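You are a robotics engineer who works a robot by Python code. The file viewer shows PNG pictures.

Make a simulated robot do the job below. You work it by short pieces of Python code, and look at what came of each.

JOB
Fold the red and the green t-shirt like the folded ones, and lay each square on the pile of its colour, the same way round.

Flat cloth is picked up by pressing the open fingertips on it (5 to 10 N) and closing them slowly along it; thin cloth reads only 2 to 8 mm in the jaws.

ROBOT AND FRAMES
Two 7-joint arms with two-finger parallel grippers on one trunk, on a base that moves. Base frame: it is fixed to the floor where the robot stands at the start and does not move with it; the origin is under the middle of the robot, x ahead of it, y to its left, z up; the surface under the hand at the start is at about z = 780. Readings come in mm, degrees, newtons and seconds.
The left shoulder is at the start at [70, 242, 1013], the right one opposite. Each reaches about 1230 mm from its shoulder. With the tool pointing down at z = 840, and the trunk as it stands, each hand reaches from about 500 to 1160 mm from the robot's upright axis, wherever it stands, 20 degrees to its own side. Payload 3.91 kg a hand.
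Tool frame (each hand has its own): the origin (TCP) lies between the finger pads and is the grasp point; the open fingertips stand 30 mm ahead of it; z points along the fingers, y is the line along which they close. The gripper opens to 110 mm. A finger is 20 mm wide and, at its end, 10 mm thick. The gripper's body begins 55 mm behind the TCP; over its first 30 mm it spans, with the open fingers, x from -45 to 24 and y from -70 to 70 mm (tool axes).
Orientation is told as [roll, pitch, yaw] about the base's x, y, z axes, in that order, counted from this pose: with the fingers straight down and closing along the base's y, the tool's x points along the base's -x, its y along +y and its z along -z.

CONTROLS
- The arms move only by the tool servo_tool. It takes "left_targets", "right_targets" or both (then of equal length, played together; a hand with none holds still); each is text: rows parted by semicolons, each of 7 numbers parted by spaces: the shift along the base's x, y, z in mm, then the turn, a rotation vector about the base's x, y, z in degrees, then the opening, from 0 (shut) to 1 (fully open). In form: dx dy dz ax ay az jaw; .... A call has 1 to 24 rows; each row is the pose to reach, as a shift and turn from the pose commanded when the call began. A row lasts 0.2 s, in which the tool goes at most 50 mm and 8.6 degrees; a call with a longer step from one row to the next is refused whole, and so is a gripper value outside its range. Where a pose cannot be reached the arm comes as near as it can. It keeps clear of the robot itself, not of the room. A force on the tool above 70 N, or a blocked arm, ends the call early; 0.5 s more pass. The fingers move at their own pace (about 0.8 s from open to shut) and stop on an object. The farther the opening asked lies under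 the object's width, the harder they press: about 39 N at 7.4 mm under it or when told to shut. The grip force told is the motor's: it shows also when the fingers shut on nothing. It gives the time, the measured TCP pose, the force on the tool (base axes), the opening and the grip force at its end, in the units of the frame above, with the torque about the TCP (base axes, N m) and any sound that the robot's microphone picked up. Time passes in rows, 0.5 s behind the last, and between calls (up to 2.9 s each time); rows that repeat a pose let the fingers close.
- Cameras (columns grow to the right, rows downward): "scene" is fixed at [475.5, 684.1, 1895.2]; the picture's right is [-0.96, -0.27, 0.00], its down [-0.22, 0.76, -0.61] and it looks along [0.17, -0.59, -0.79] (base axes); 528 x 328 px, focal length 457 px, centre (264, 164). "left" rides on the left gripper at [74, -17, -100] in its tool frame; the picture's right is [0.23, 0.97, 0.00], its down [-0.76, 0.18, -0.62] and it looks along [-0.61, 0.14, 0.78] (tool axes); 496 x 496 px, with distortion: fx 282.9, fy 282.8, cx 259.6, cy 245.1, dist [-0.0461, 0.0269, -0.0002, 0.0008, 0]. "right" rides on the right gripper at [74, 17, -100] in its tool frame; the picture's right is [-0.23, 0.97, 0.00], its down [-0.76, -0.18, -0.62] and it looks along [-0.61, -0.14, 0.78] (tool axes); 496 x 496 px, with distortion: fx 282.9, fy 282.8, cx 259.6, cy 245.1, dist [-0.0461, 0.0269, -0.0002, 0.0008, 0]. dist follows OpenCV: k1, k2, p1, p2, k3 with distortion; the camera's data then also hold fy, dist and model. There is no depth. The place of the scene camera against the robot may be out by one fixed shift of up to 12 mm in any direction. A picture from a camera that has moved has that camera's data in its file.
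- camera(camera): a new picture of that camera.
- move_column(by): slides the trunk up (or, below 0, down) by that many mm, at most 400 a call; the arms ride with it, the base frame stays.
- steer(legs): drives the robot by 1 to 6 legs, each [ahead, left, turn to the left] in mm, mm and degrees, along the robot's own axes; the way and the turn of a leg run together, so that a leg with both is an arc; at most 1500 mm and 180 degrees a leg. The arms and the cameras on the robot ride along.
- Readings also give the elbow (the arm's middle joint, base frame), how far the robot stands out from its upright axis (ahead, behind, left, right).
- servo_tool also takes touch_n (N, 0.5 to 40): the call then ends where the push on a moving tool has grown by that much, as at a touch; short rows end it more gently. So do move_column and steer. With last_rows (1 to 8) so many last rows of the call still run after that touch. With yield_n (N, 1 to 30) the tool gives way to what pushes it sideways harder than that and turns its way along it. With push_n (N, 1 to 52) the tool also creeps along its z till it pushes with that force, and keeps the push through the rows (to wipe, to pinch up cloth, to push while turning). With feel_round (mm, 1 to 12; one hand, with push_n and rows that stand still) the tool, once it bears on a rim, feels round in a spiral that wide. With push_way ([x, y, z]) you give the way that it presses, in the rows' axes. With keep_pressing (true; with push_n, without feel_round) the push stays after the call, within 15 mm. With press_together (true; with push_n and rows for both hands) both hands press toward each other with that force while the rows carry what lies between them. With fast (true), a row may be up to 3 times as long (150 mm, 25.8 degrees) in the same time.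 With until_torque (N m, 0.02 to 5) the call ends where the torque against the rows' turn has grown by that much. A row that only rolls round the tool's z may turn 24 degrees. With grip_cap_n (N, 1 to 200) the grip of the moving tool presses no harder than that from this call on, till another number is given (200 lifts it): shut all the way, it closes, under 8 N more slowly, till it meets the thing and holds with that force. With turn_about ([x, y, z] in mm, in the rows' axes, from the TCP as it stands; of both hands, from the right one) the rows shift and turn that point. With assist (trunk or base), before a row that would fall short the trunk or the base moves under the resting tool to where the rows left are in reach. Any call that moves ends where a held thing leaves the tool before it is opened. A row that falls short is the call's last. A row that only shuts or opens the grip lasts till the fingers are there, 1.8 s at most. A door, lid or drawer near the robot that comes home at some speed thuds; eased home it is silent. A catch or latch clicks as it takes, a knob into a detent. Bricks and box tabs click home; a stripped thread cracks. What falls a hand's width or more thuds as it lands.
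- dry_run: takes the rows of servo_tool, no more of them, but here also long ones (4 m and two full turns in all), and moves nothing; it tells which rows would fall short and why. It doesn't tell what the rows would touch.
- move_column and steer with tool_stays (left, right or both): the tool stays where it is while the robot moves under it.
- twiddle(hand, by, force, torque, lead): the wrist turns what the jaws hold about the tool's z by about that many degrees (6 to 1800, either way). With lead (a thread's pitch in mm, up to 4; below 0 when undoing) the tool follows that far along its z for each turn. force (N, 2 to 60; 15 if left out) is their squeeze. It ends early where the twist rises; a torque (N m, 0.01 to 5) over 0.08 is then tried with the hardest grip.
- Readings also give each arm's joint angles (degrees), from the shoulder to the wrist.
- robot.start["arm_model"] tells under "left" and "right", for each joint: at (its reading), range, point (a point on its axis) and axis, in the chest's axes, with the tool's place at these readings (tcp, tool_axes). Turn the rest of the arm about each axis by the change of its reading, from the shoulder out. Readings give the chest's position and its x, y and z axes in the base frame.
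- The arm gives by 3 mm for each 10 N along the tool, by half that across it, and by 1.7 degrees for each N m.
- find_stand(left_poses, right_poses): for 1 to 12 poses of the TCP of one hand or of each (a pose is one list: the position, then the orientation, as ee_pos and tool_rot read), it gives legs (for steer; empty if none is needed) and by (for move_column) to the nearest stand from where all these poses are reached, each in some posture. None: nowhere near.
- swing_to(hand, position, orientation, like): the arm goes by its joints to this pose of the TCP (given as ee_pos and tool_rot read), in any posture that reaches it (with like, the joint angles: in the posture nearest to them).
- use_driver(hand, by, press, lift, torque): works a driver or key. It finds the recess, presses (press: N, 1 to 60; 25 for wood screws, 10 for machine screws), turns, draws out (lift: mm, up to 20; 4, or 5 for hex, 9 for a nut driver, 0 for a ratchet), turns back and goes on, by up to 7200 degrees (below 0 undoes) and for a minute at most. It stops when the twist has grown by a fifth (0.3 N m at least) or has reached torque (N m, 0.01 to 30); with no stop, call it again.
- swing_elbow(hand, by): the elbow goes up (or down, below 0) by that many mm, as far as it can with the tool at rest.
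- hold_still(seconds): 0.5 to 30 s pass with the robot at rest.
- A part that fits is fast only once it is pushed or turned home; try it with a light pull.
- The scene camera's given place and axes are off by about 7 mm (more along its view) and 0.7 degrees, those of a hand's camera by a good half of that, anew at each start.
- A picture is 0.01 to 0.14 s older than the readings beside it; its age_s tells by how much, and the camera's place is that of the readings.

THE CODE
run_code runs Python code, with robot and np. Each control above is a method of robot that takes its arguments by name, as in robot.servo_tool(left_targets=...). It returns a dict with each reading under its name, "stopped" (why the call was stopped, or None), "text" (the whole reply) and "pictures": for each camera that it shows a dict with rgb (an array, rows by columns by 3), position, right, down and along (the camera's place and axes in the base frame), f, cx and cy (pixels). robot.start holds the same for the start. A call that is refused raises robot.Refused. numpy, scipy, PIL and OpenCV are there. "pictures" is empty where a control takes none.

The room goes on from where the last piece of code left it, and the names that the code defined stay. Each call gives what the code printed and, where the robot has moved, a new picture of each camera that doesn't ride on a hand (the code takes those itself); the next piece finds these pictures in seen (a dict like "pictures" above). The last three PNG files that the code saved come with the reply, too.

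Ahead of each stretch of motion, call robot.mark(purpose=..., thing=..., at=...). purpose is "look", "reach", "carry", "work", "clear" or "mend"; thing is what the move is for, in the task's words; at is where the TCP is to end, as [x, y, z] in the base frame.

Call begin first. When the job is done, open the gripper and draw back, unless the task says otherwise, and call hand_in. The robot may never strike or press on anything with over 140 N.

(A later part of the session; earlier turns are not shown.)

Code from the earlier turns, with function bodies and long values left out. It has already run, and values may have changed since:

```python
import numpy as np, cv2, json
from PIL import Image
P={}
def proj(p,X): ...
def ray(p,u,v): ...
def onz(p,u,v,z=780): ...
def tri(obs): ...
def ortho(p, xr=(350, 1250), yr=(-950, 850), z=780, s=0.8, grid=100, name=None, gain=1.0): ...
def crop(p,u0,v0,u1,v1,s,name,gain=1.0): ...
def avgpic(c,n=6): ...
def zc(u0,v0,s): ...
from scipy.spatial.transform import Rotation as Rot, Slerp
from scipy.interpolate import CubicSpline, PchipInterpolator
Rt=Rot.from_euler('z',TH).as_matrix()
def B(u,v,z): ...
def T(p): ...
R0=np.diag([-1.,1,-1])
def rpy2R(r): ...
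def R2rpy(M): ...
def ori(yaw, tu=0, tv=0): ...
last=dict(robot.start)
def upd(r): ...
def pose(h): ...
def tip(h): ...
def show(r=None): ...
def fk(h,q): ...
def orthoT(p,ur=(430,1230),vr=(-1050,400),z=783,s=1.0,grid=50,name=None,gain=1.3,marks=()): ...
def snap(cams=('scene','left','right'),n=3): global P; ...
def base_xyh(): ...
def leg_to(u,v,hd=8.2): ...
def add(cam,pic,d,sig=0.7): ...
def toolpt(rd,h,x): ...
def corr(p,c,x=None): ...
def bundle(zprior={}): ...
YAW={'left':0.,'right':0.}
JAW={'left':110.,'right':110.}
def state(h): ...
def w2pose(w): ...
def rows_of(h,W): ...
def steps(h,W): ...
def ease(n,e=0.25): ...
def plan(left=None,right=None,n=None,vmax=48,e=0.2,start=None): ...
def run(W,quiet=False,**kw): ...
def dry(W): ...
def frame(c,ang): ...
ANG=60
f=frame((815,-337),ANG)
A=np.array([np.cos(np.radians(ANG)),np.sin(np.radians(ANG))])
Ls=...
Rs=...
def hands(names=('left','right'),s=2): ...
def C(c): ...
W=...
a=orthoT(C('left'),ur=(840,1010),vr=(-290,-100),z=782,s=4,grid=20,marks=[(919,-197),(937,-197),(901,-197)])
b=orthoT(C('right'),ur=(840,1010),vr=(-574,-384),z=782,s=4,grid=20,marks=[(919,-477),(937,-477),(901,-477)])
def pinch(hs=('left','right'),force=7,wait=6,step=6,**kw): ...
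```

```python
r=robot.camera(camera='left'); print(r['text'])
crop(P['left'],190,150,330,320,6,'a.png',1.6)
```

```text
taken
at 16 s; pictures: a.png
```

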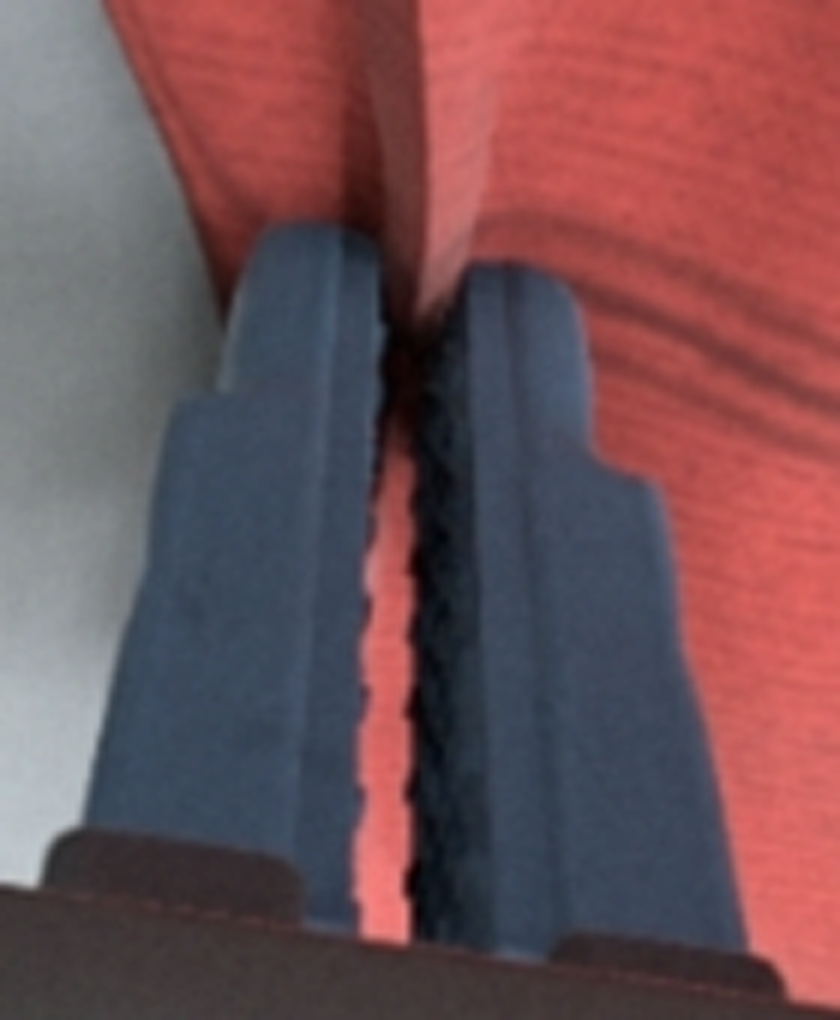

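```python
r=upd(robot.hold_still(seconds=0.5)); show(r)
```

```text
stopped: None t 16.6
left tip(u,v,z) [ 918.  -198.5  781.9] rot [0.2, 0.3, 98.1] F [-1.2, -0.7, 6.9] gap 5.6 gf 4.0 q [101.1, 29.5, -108.0, 80.1, -78.3, 79.1, -42.3]
right tip(u,v,z) [ 917.8 -477.6  782.3] rot [0.0, 0.1, -81.6] F [-0.9, -0.7, 7.3] gap 3.4 gf 38.9 q [108.0, 27.7, -119.6, 80.7, -70.4, 72.3, -44.1]
at 17 s; pictures: scene
```

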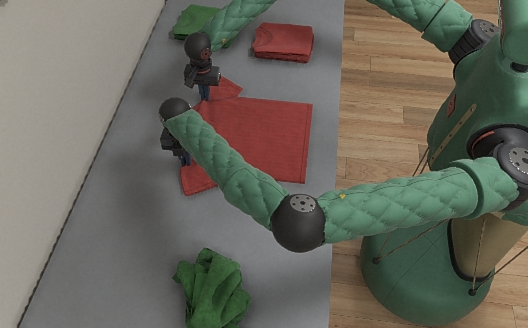

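```python
r=upd(robot.servo_tool(left_targets='0 0 0 0 0 0 0')); show(r); print(r['text'][-400:])
```

```text
stopped: None t 16.9
left tip(u,v,z) [ 918.  -198.5  781.9] rot [0.2, 0.3, 98.1] F [-1.4, -0.8, 6.9] gap 5.6 gf 3.5 q [101.1, 29.5, -108.0, 80.1, -78.3, 79.1, -42.3]
right tip(u,v,z) [ 917.8 -477.6  782.3] rot [0.0, 0.1, -81.6] F [-0.9, -0.6, 7.2] gap 3.4 gf 39.1 q [108.0, 27.7, -119.6, 80.7, -70.4, 72.3, -44.1]
27.7, -119.6, 80.7, -70.4, 72.3, -44.1]
right_elbow: [657.0, -713.0, 1148.0]
left joints allow a turn about the tool's z of: [130.0, -220.0]
trunk travel left (down, up): [-458.0, 482.0]
robot x, y, heading: [50.5, -331.9, 8.4]
stands out: [980.0, 270.0, 570.0, 560.0]
chest position: [59.7, -331.5, 1012.0]
chest axes: [[0.9892, 0.1462, -0.0103], [-0.1463, 0.9892, 0.0001], [0.0102, 0.0014, 0.9999]]
at 17 s; pictures: scene
```

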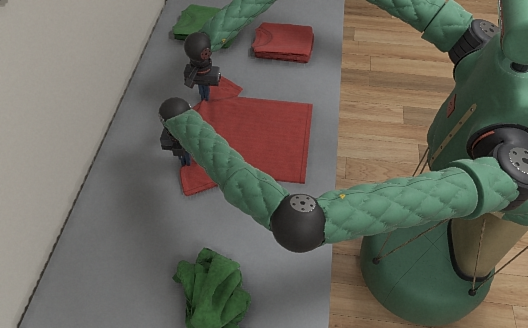

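```python
robot.mark(purpose='mend',thing='left grip on the red t-shirt',at=last['left_ee_pos'])
r=upd(robot.servo_tool(left_targets='0 0 0 0 0 0 0.085; 0 0 0 0 0 0 0')); show(r); hands()
```

```text
stopped: None t 19.1
left tip(u,v,z) [ 917.9 -199.1  782.9] rot [0.4, 0.4, 98.0] F [0.2, -0.2, 0.7] gap 3.4 gf 26.3 q [101.1, 29.5, -107.9, 80.1, -78.1, 79.3, -42.3]
right tip(u,v,z) [ 918.  -477.7  782.4] rot [0.0, 0.2, -81.6] F [-1.4, 1.0, 5.4] gap 3.4 gf 39.2 q [108.1, 27.8, -119.5, 80.8, -70.4, 72.2, -44.1]
at 19 s; pictures: scene, hands.png
```

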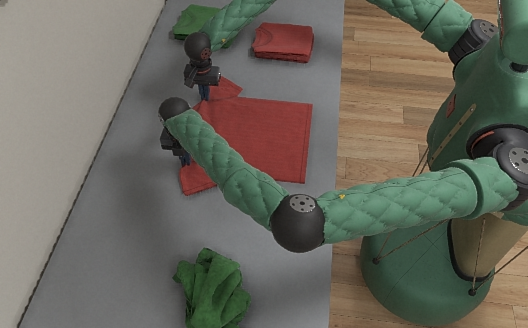

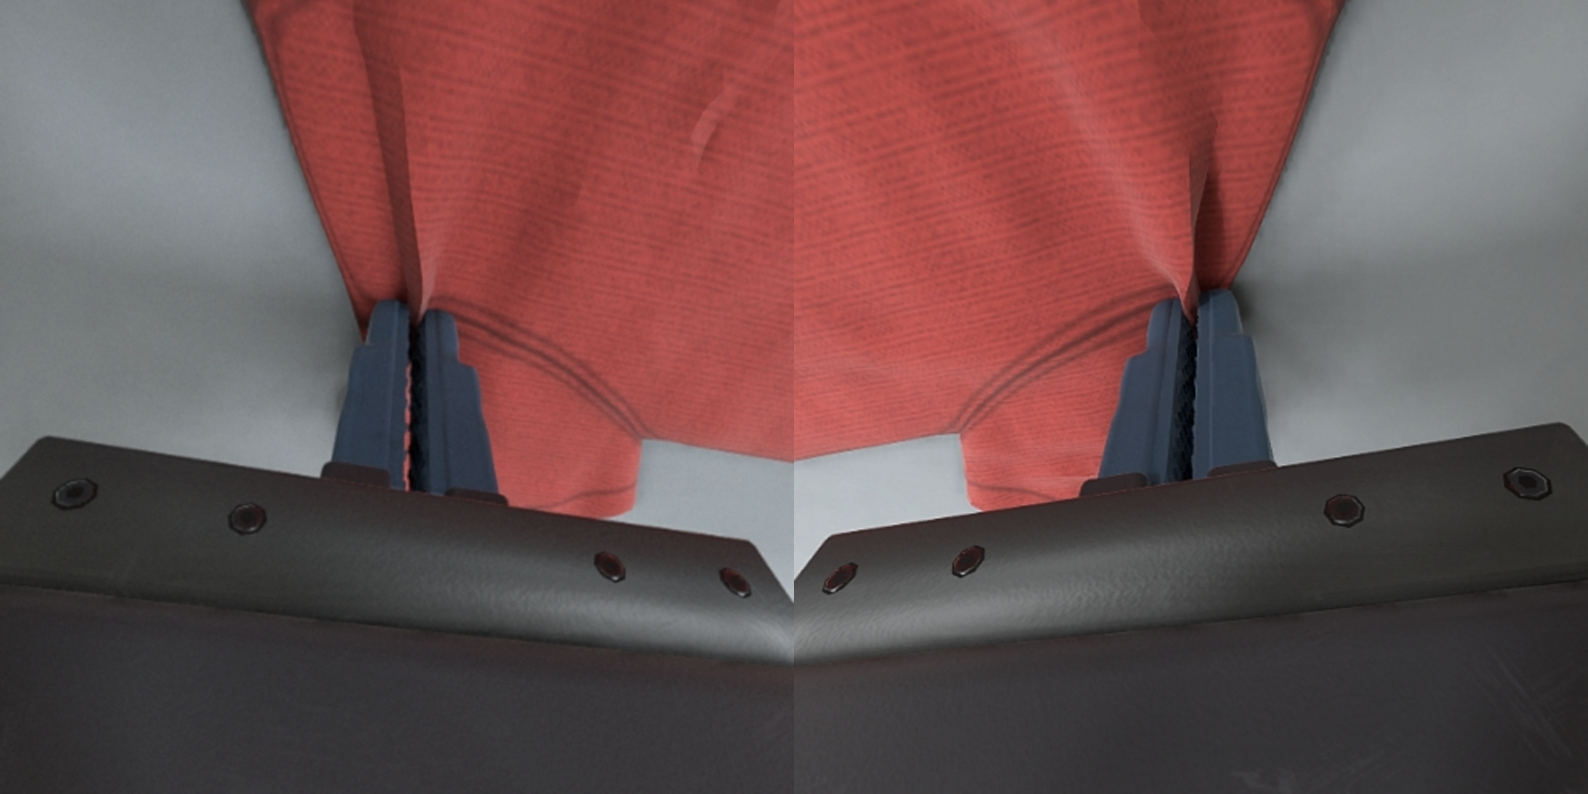

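```python
ANG=60; f=frame((805,-337),ANG); A=np.array([np.cos(np.radians(ANG)),np.sin(np.radians(ANG))])
def pair(c,ang,half,z,tilt,jaw=0,yl=90,yr=-90,lean=0):
    g=frame(c,ang); a=np.array([np.cos(np.radians(ang)),np.sin(np.radians(ang))]); b=np.array([-a[1],a[0]])
    return [*g(0,half),z,yl+ang,*(tilt*a-lean*b),jaw],[*g(0,-half),z,yr+ang,*(tilt*a+lean*b),jaw]
def plan2(ps,**k): return plan(left=[p[0] for p in ps],right=[p[1] for p in ps],**k)
ps=[pair((912,-338),0,140,830,0),pair((880,-330),5,140,960,5),pair((875,-290),25,140,1090,15),pair((900,-200),48,140,1155,24),pair(f(228,0),60,140,1170,28)]
W=plan2(ps,vmax=36); print(len(W['left']))
d=np.linalg.norm(W['left'][:,:3]-W['right'][:,:3],axis=1); print(d.round())
dry({h:w[::2] for h,w in W.items()})
```

```text
21
[279. 279. 280. 281. 280. 280. 280. 280. 279. 279. 280. 280. 280. 279.
 279. 280. 280. 280. 280. 280. 280.]
every row is in reach
at 19 s; pictures: scene
```

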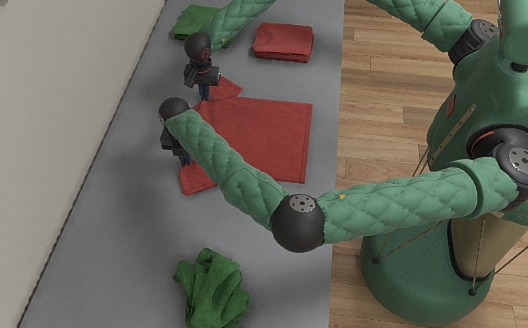

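```python
robot.mark(purpose='work',thing='red t-shirt (turn it face down)',at=w2pose(W['left'][-1])[0].round().tolist())
run(W); hands()
def big(name='s.png',box=(0,0,528,328),s=3,gain=1.4): crop(P['scene'],*box,s,name,gain)
big(box=(60,0,400,328),s=4)
```

```text
stopped: None t 23.8
left tip(u,v,z) [ 798.   -68.1 1165.9] rot [-28.4, -0.3, 158.5] F [0.2, 0.3, 0.1] gap 3.4 gf 25.6 q [133.5, 37.8, -111.5, 95.6, -83.7, 104.3, 18.3]
right tip(u,v,z) [1040.3 -209.3 1166.7] rot [28.0, -0.1, -22.1] F [-0.9, 0.2, -0.2] gap 3.4 gf 38.7 q [113.2, 2.2, -94.5, 37.6, -62.5, 79.5, -112.2]
  > left joints allow a turn about the tool's z of: [190.0, -150.0]
  > right joints allow a turn about the tool's z of: [290.0, -60.0]
at 24 s; pictures: scene, hands.png, s.png
```

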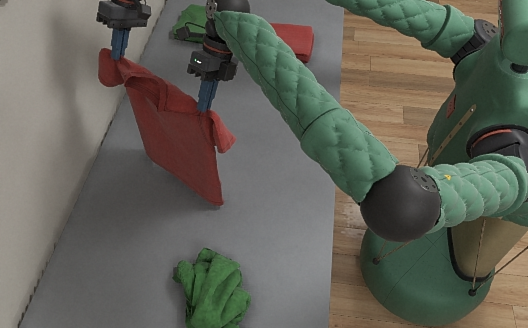

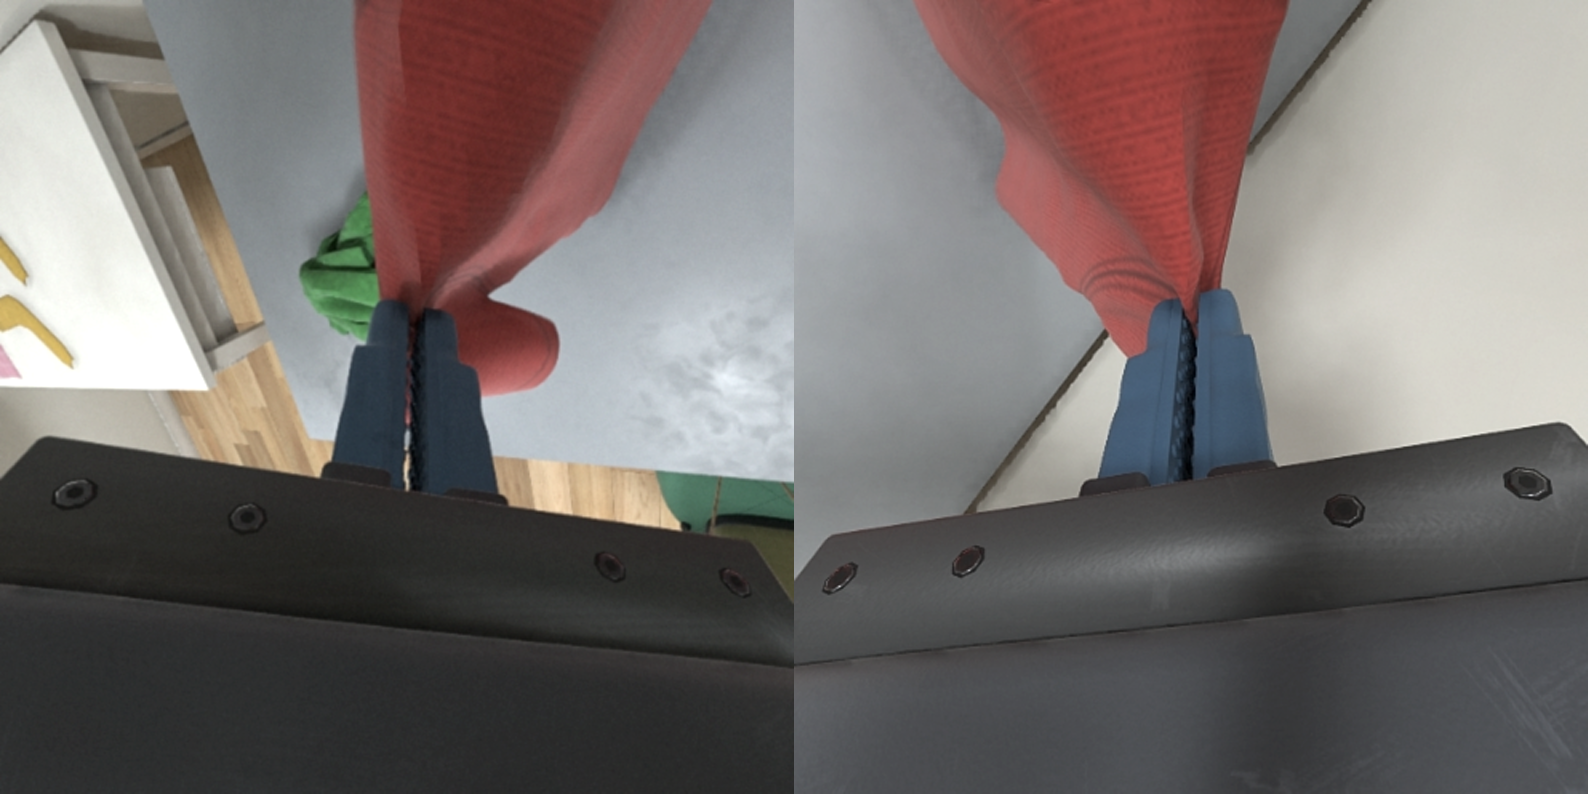

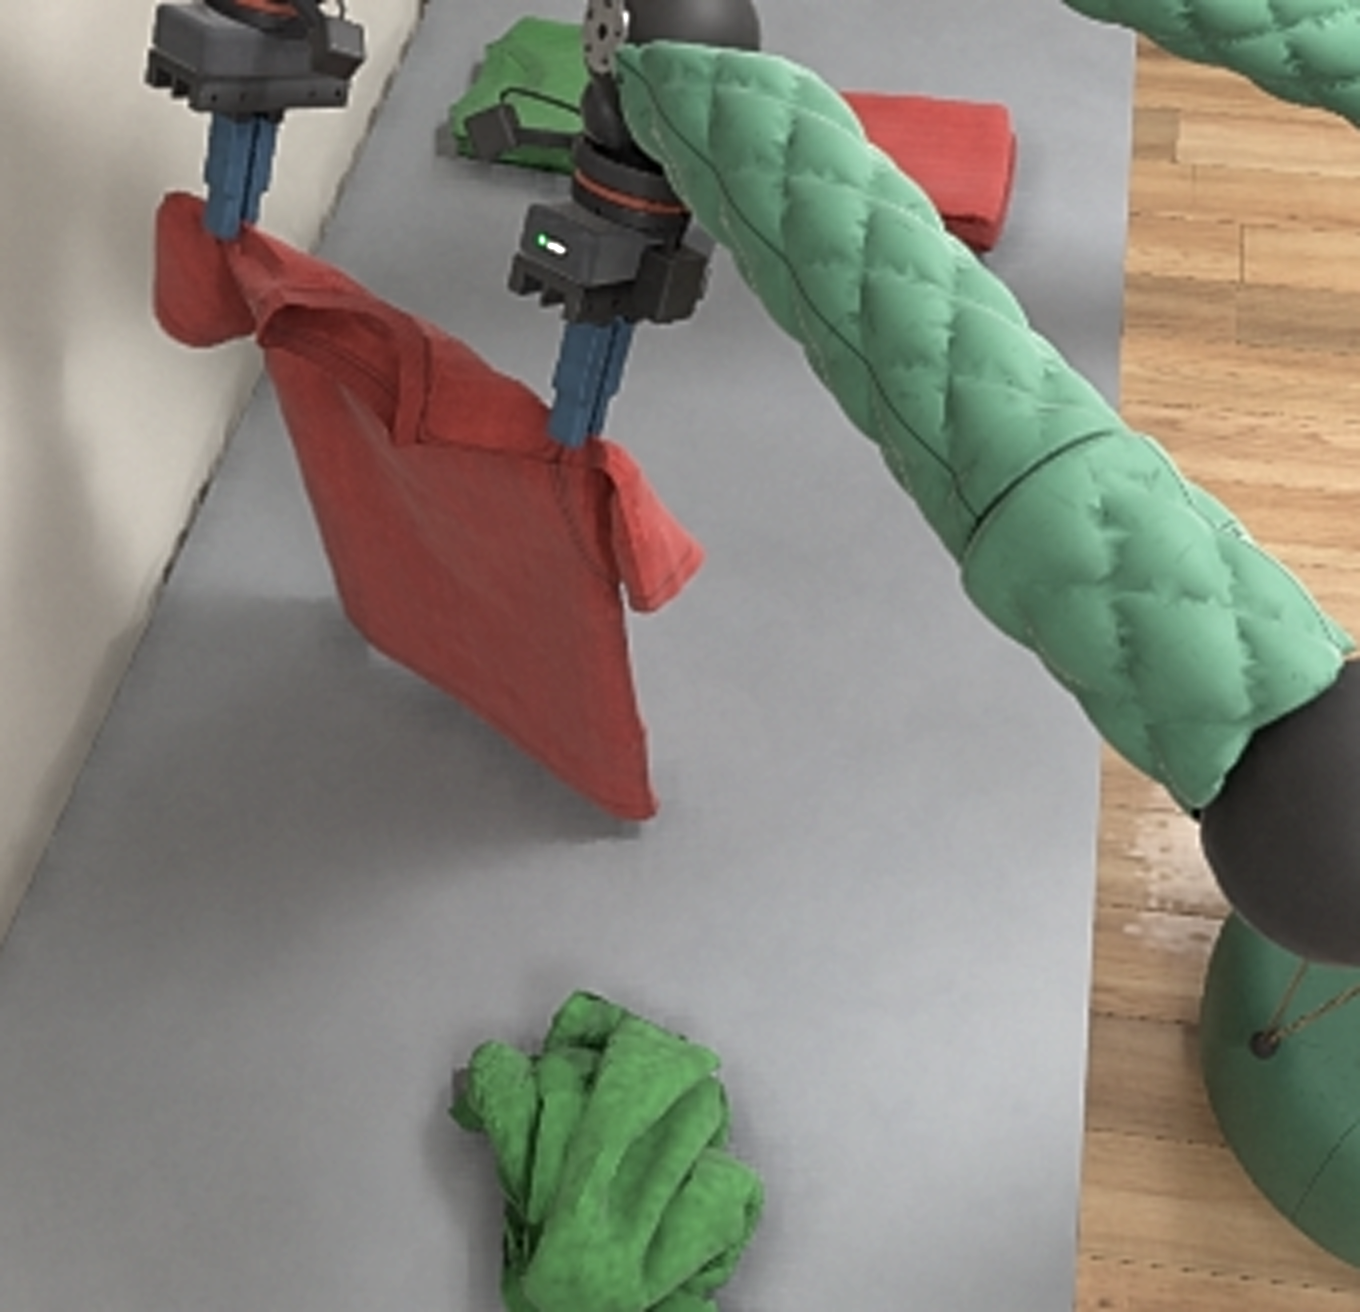

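```python
f=frame((815,-337),ANG)
ps=[pair(f(185,0),60,140,1140,29),pair(f(30,0),60,140,985,32),pair(f(-110,0),60,140,850,35),pair(f(-160,0),60,140,808,35),pair(f(-185,0),60,140,793,35)]
W=plan2(ps,vmax=32); print(len(W['left']))
r=robot.dry_run(**{h+'_targets':rows_of(h,w) for h,w in W.items()}); print(r['text'])
if 'every row' in r['text']:
    robot.mark(purpose='work',thing='red t-shirt (turn it face down)',at=w2pose(W['left'][-1])[0].round().tolist())
    run(W); hands(); big(box=(100,0,400,260),s=4)
```

```text
21
every row is in reach
stopped: None t 30.4
left tip(u,v,z) [ 600.6 -427.9  793.1] rot [-34.9, -0.4, 158.3] F [0.2, 0.8, -0.3] gap 3.4 gf 26.0 q [113.8, 3.3, -114.7, 113.1, -86.1, 93.9, 73.1]
right tip(u,v,z) [ 844.1 -568.5  793.1] rot [34.9, 0.0, -21.9] F [-0.7, 0.3, 0.1] gap 3.4 gf 38.7 q [98.7, 56.0, -104.6, 103.0, -77.2, 47.8, -108.1]
  > left joints allow a turn about the tool's z of: [240.0, -100.0]
  > right joints allow a turn about the tool's z of: [300.0, -60.0]
at 30 s; pictures: scene, hands.png, s.png
```

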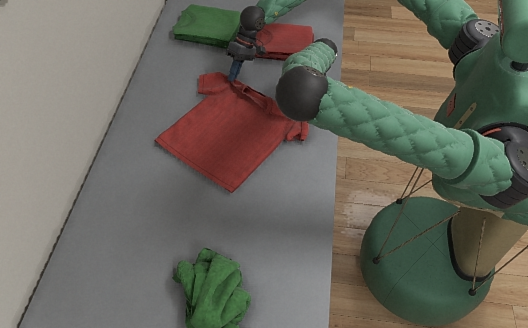

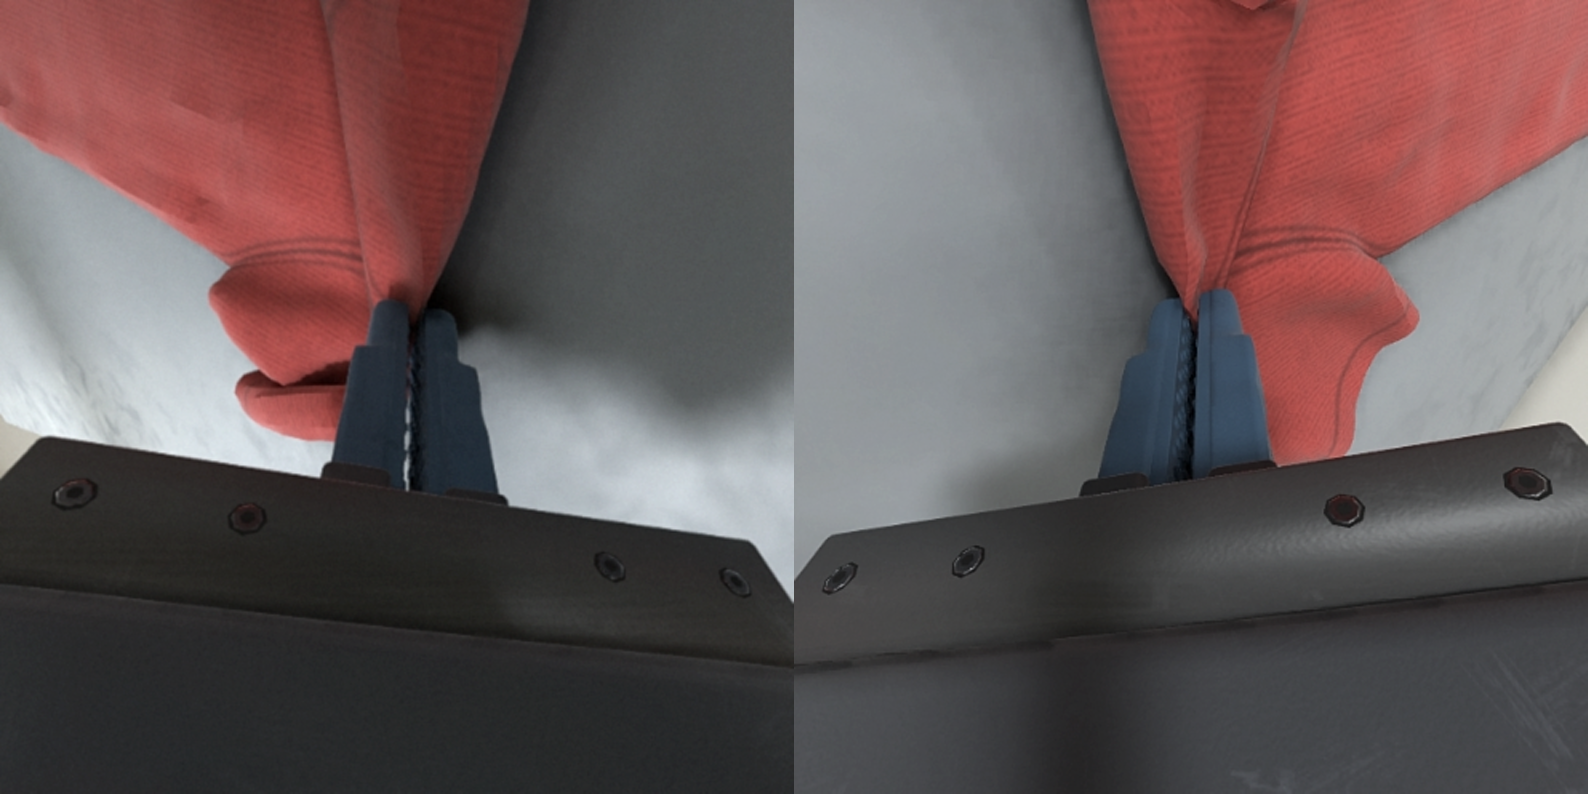

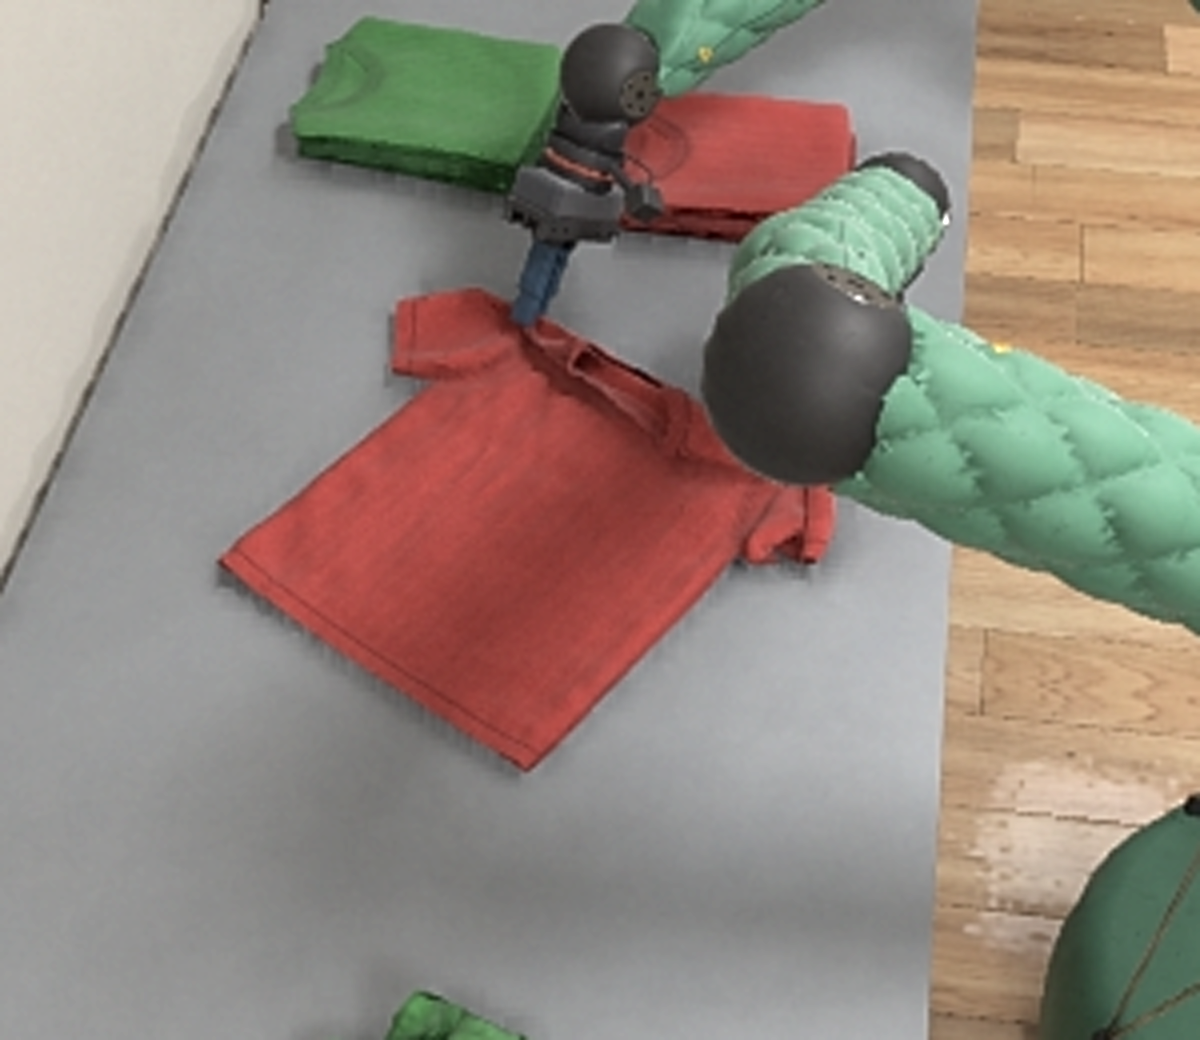

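```python
def orthoF(p,c,ang,ar=(-300,300),br=(-320,320),z=783,s=1.8,grid=50,name=None,gain=1.4,marks=()):
    # up = +a (along ang), left = +b
    H=int((ar[1]-ar[0])*s);W=int((br[1]-br[0])*s)
    a=ar[1]-(np.arange(H)+.5)/s; b=br[1]-(np.arange(W)+.5)/s
    ca_,sa_=np.cos(np.radians(ang)),np.sin(np.radians(ang))
    U=c[0]+a[:,None]*ca_-b[None,:]*sa_; V=c[1]+a[:,None]*sa_+b[None,:]*ca_
    X=np.stack([U,V,np.full_like(U,z)],-1)@Rt.T
    uv=proj(p,X).astype(np.float32)
    im=cv2.remap(p['rgb'],uv[...,0],uv[...,1],cv2.INTER_CUBIC)
    im=np.ascontiguousarray(np.clip(im.astype(float)*gain,0,255).astype(np.uint8))
    if grid:
        ov=im.copy()
        Us=range(int(np.ceil(ar[0]/grid)*grid),int(ar[1])+1,grid);Vs=range(int(np.ceil(br[0]/grid)*grid),int(br[1])+1,grid)
        for x in Us: r=int((ar[1]-x)*s); cv2.line(ov,(0,r),(W,r),(255,255,0),1)
        for y in Vs: cc=int((br[1]-y)*s); cv2.line(ov,(cc,0),(cc,H),(255,255,0),1)
        im=cv2.addWeighted(ov,0.2,im,0.8,0)
        for x in Us: r=int((ar[1]-x)*s); cv2.putText(im,str(x),(2,r-2),0,0.42,(255,255,255),1,cv2.LINE_AA)
        for y in Vs: cc=int((br[1]-y)*s); cv2.putText(im,str(y),(cc+2,14),0,0.42,(255,255,255),1,cv2.LINE_AA)
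    for m in marks: cv2.drawMarker(im,(int((br[1]-m[1])*s),int((ar[1]-m[0])*s)),(0,255,255),cv2.MARKER_CROSS,10,1)
    if name: Image.fromarray(im).save(name)
    return im
CEN=(815,-337)
orthoF(C('scene'),CEN,60,name='a.png')
```

```text
at 30 s; pictures: a.png
```

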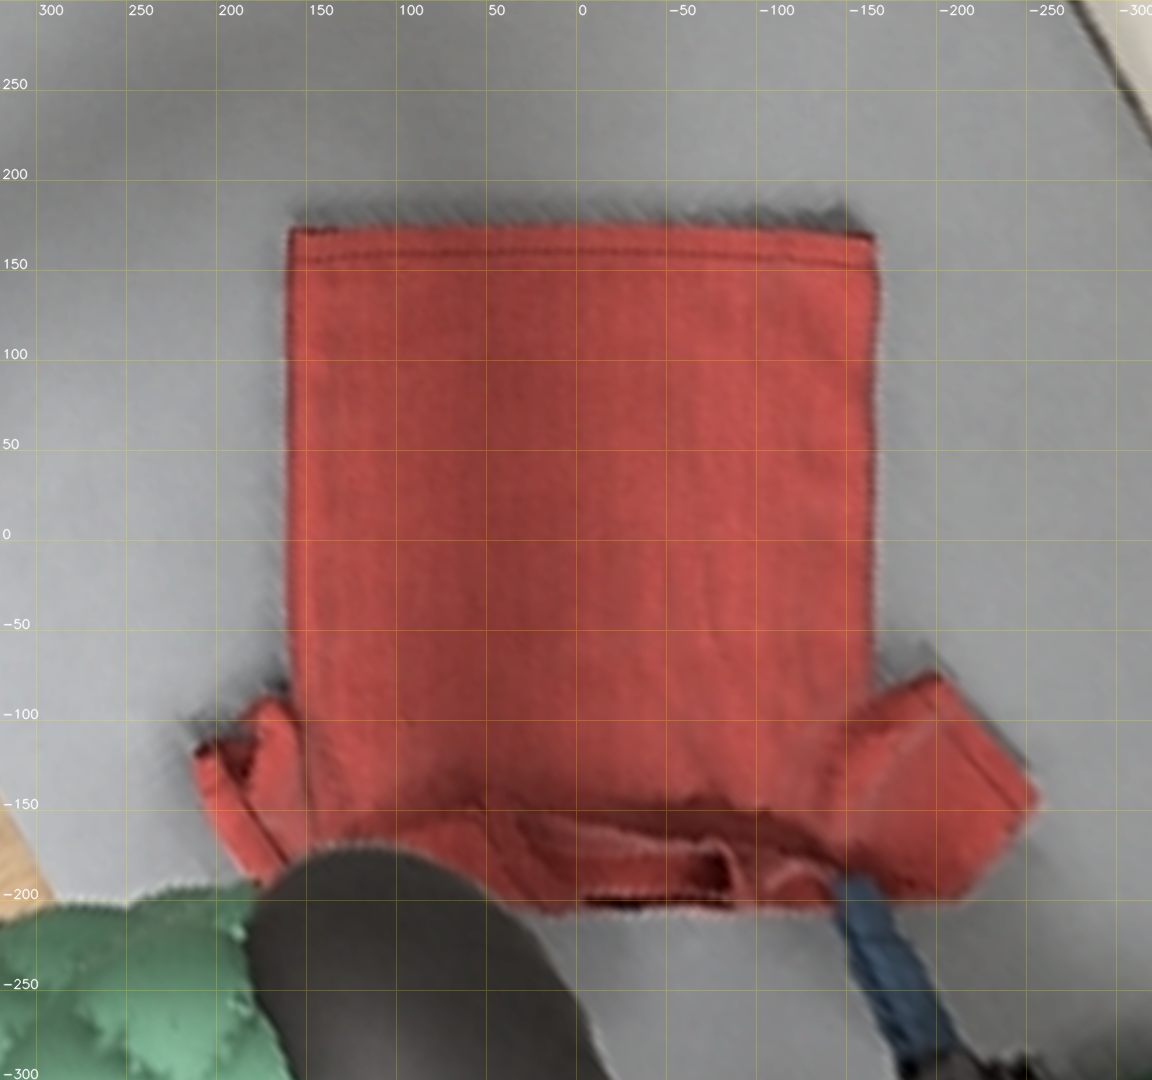

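```python
robot.mark(purpose='clear',thing='red t-shirt',at=B(*f(-170,150),930).round().tolist())
ps=[pair(f(-186,0),60,140,798,35,16),pair(f(-188,0),60,140,803,35,30)]
W1={'left':np.array([p[0] for p in ps]+[ps[1][0]]),'right':np.array([p[1] for p in ps]+[ps[1][1]])}
W2=plan(left=[pair(f(-222,0),60,140,835,30,34)[0],[*f(-190,150),915,135,0,0,36]],right=[pair(f(-222,0),60,140,835,30,34)[1],[*f(-190,-160),915,-50,0,0,36]],start={h:W1[h][-1] for h in W1},vmax=35)
W={h:np.vstack([W1[h],W2[h]]) for h in W1}; print(len(W['left']))
run(W); hands(); big(box=(100,0,400,260),s=4)
a=orthoF(C('left'),CEN,60,ar=(-320,0),br=(0,330),s=2.3);b=orthoF(C('right'),CEN,60,ar=(-320,0),br=(-330,0),s=2.3)
Image.fromarray(np.hstack([a,b])).save('a.png')
```

```text
12
stopped: None t 34.1
left tip(u,v,z) [ 590.2 -426.6  915.2] rot [0.0, 0.4, 143.5] F [-0.2, 0.4, -0.3] gap 36.6 gf 0.0 q [109.7, 21.9, -95.6, 115.6, -73.6, 83.6, 47.1]
right tip(u,v,z) [ 858.7 -580.   914.2] rot [0.1, 0.0, -41.7] F [0.1, 0.2, 0.1] gap 33.8 gf 0.1 q [113.3, 41.4, -110.2, 90.5, -73.3, 85.3, -84.5]
  > left joints allow a turn about the tool's z of: [220.0, -170.0]
  > right joints allow a turn about the tool's z of: [270.0, -80.0]
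at 34 s; pictures: scene, hands.png, s.png, a.png
```

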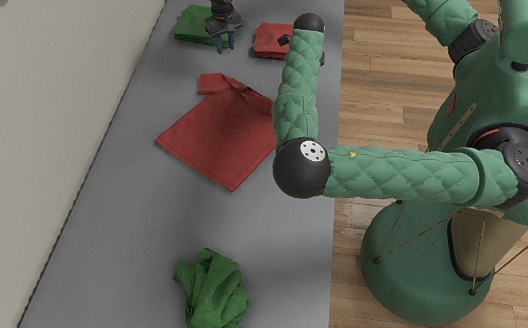

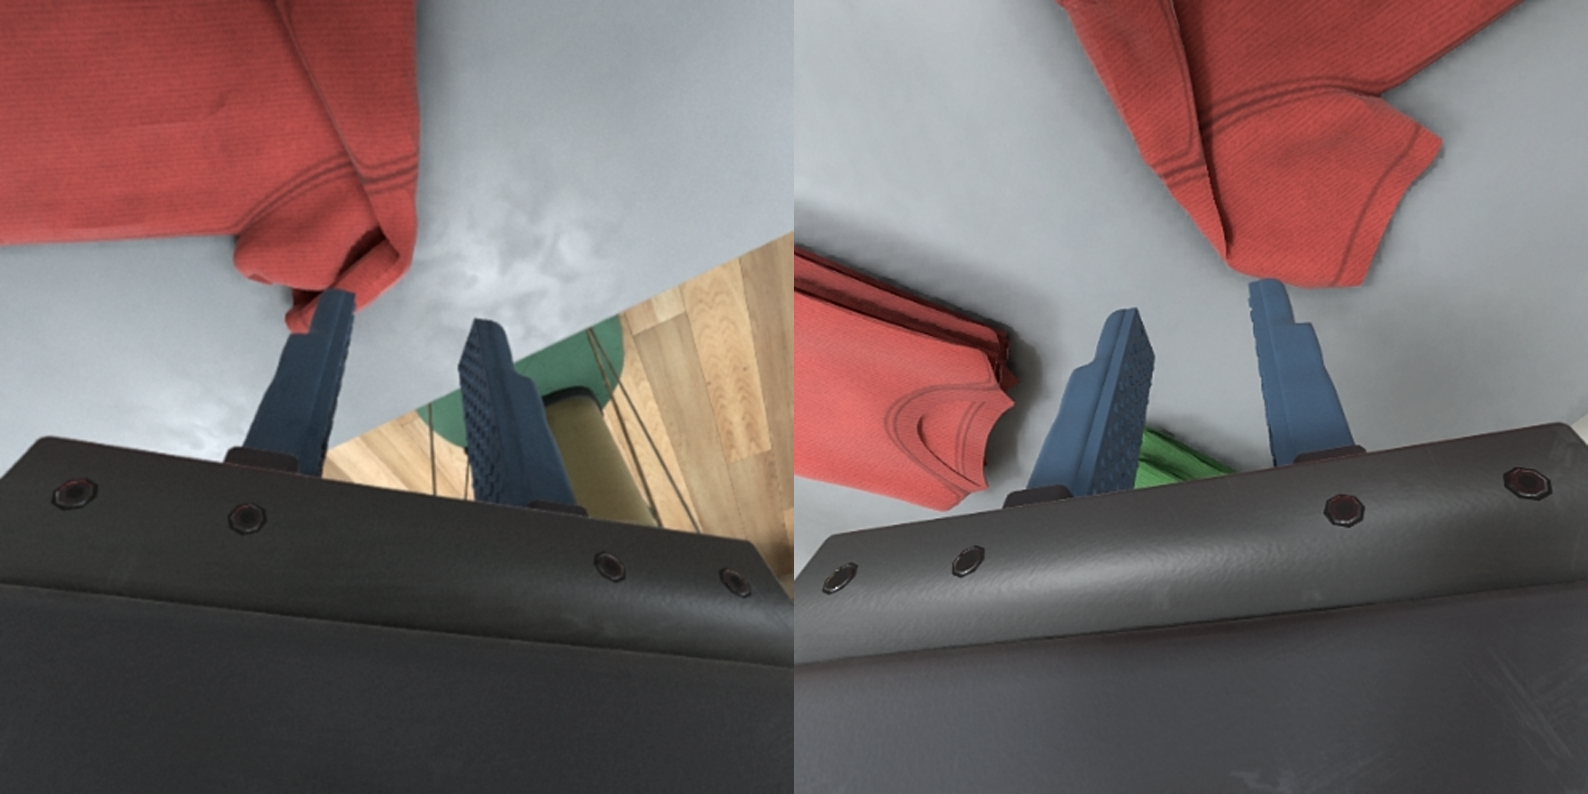

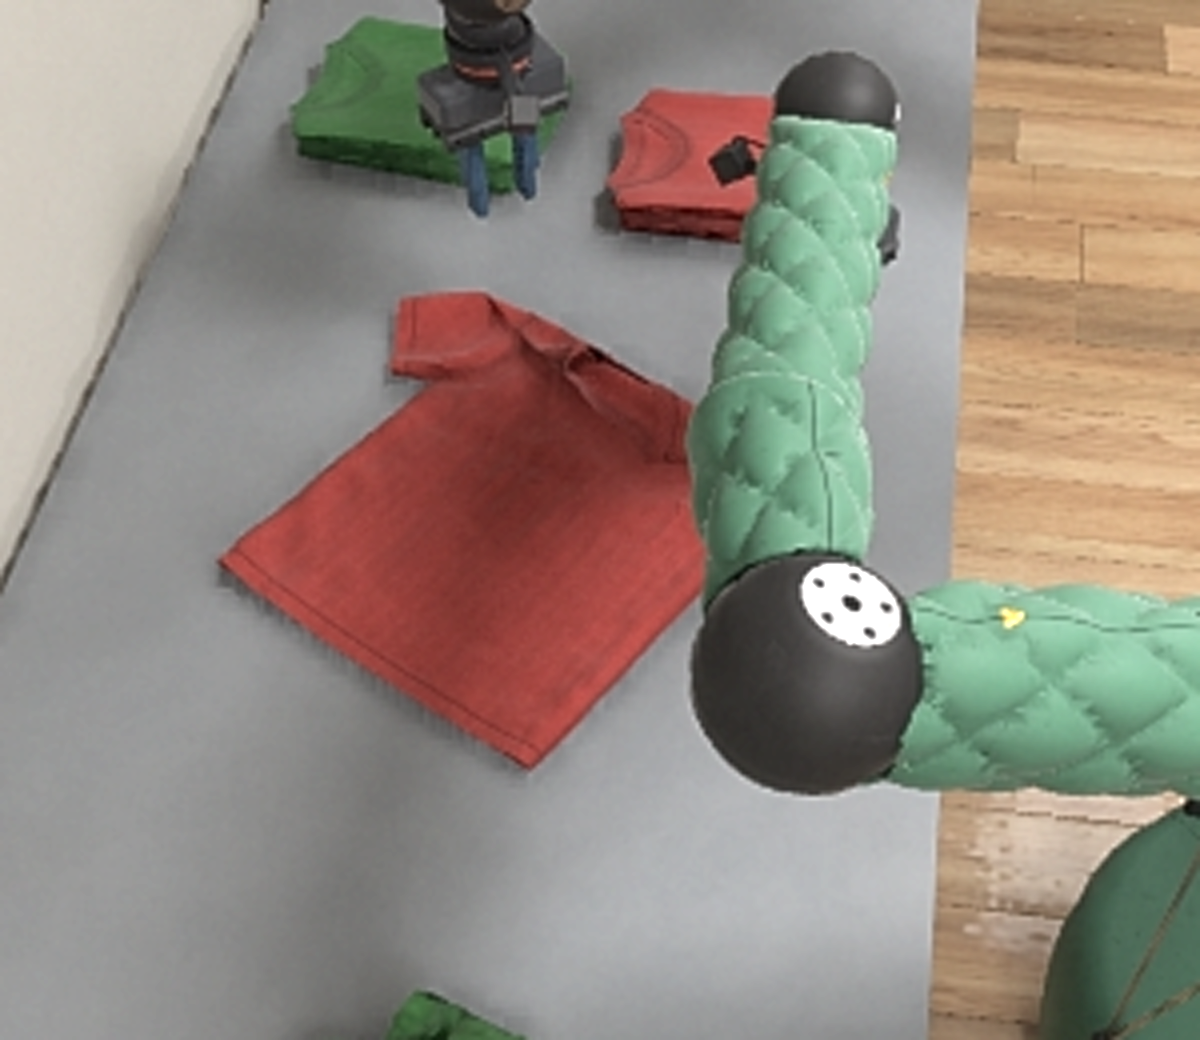

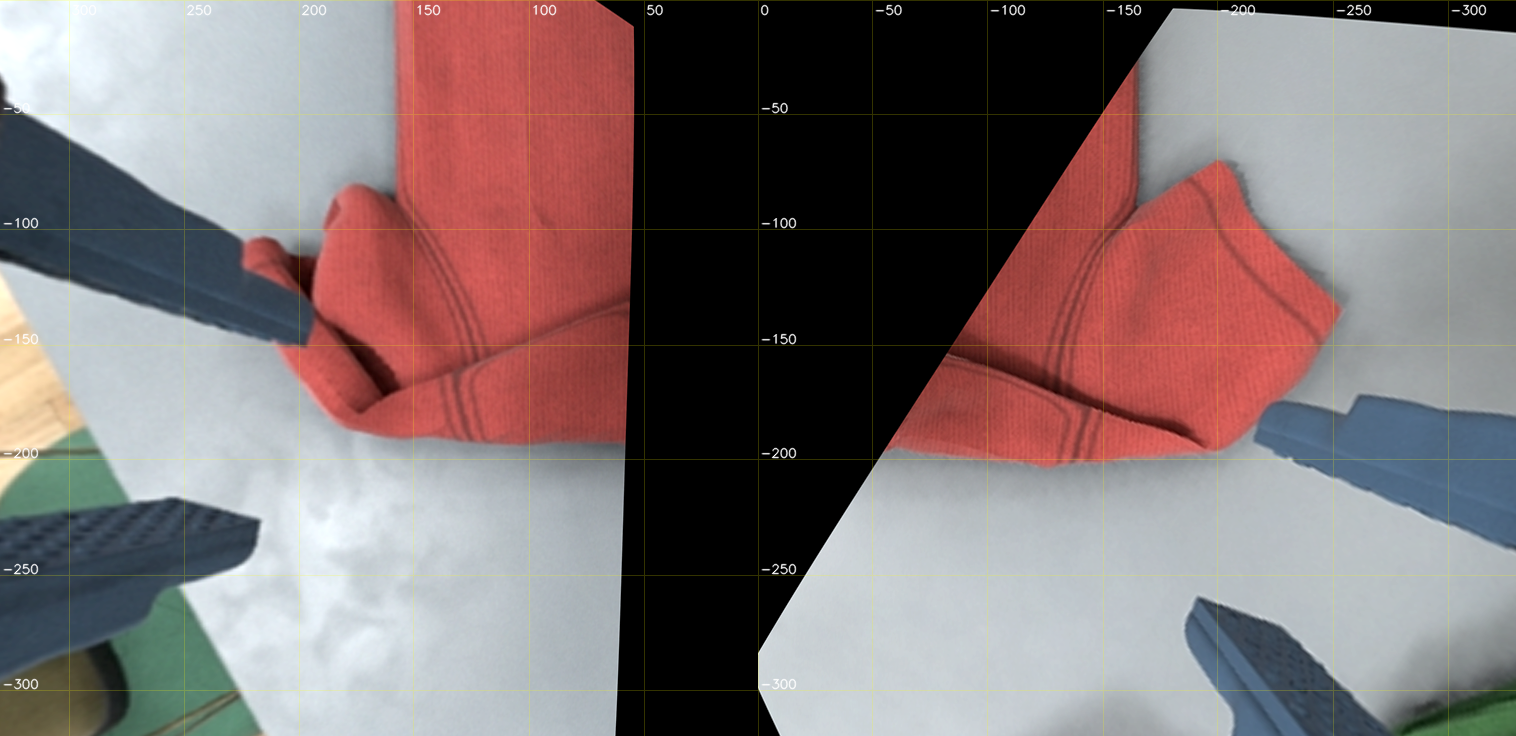

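```python
snap(n=6)
crop(P['scene'],190,60,290,130,12,'a.png',1.8)
crop(P['left'],120,0,300,230,6,'b.png',1.7)
orthoF(C('scene'),CEN,60,ar=(-260,-40),br=(-280,200),s=3,z=790,grid=20,name='c.png',gain=1.7)
```

```text
at 34 s; pictures: a.png, b.png, c.png
```

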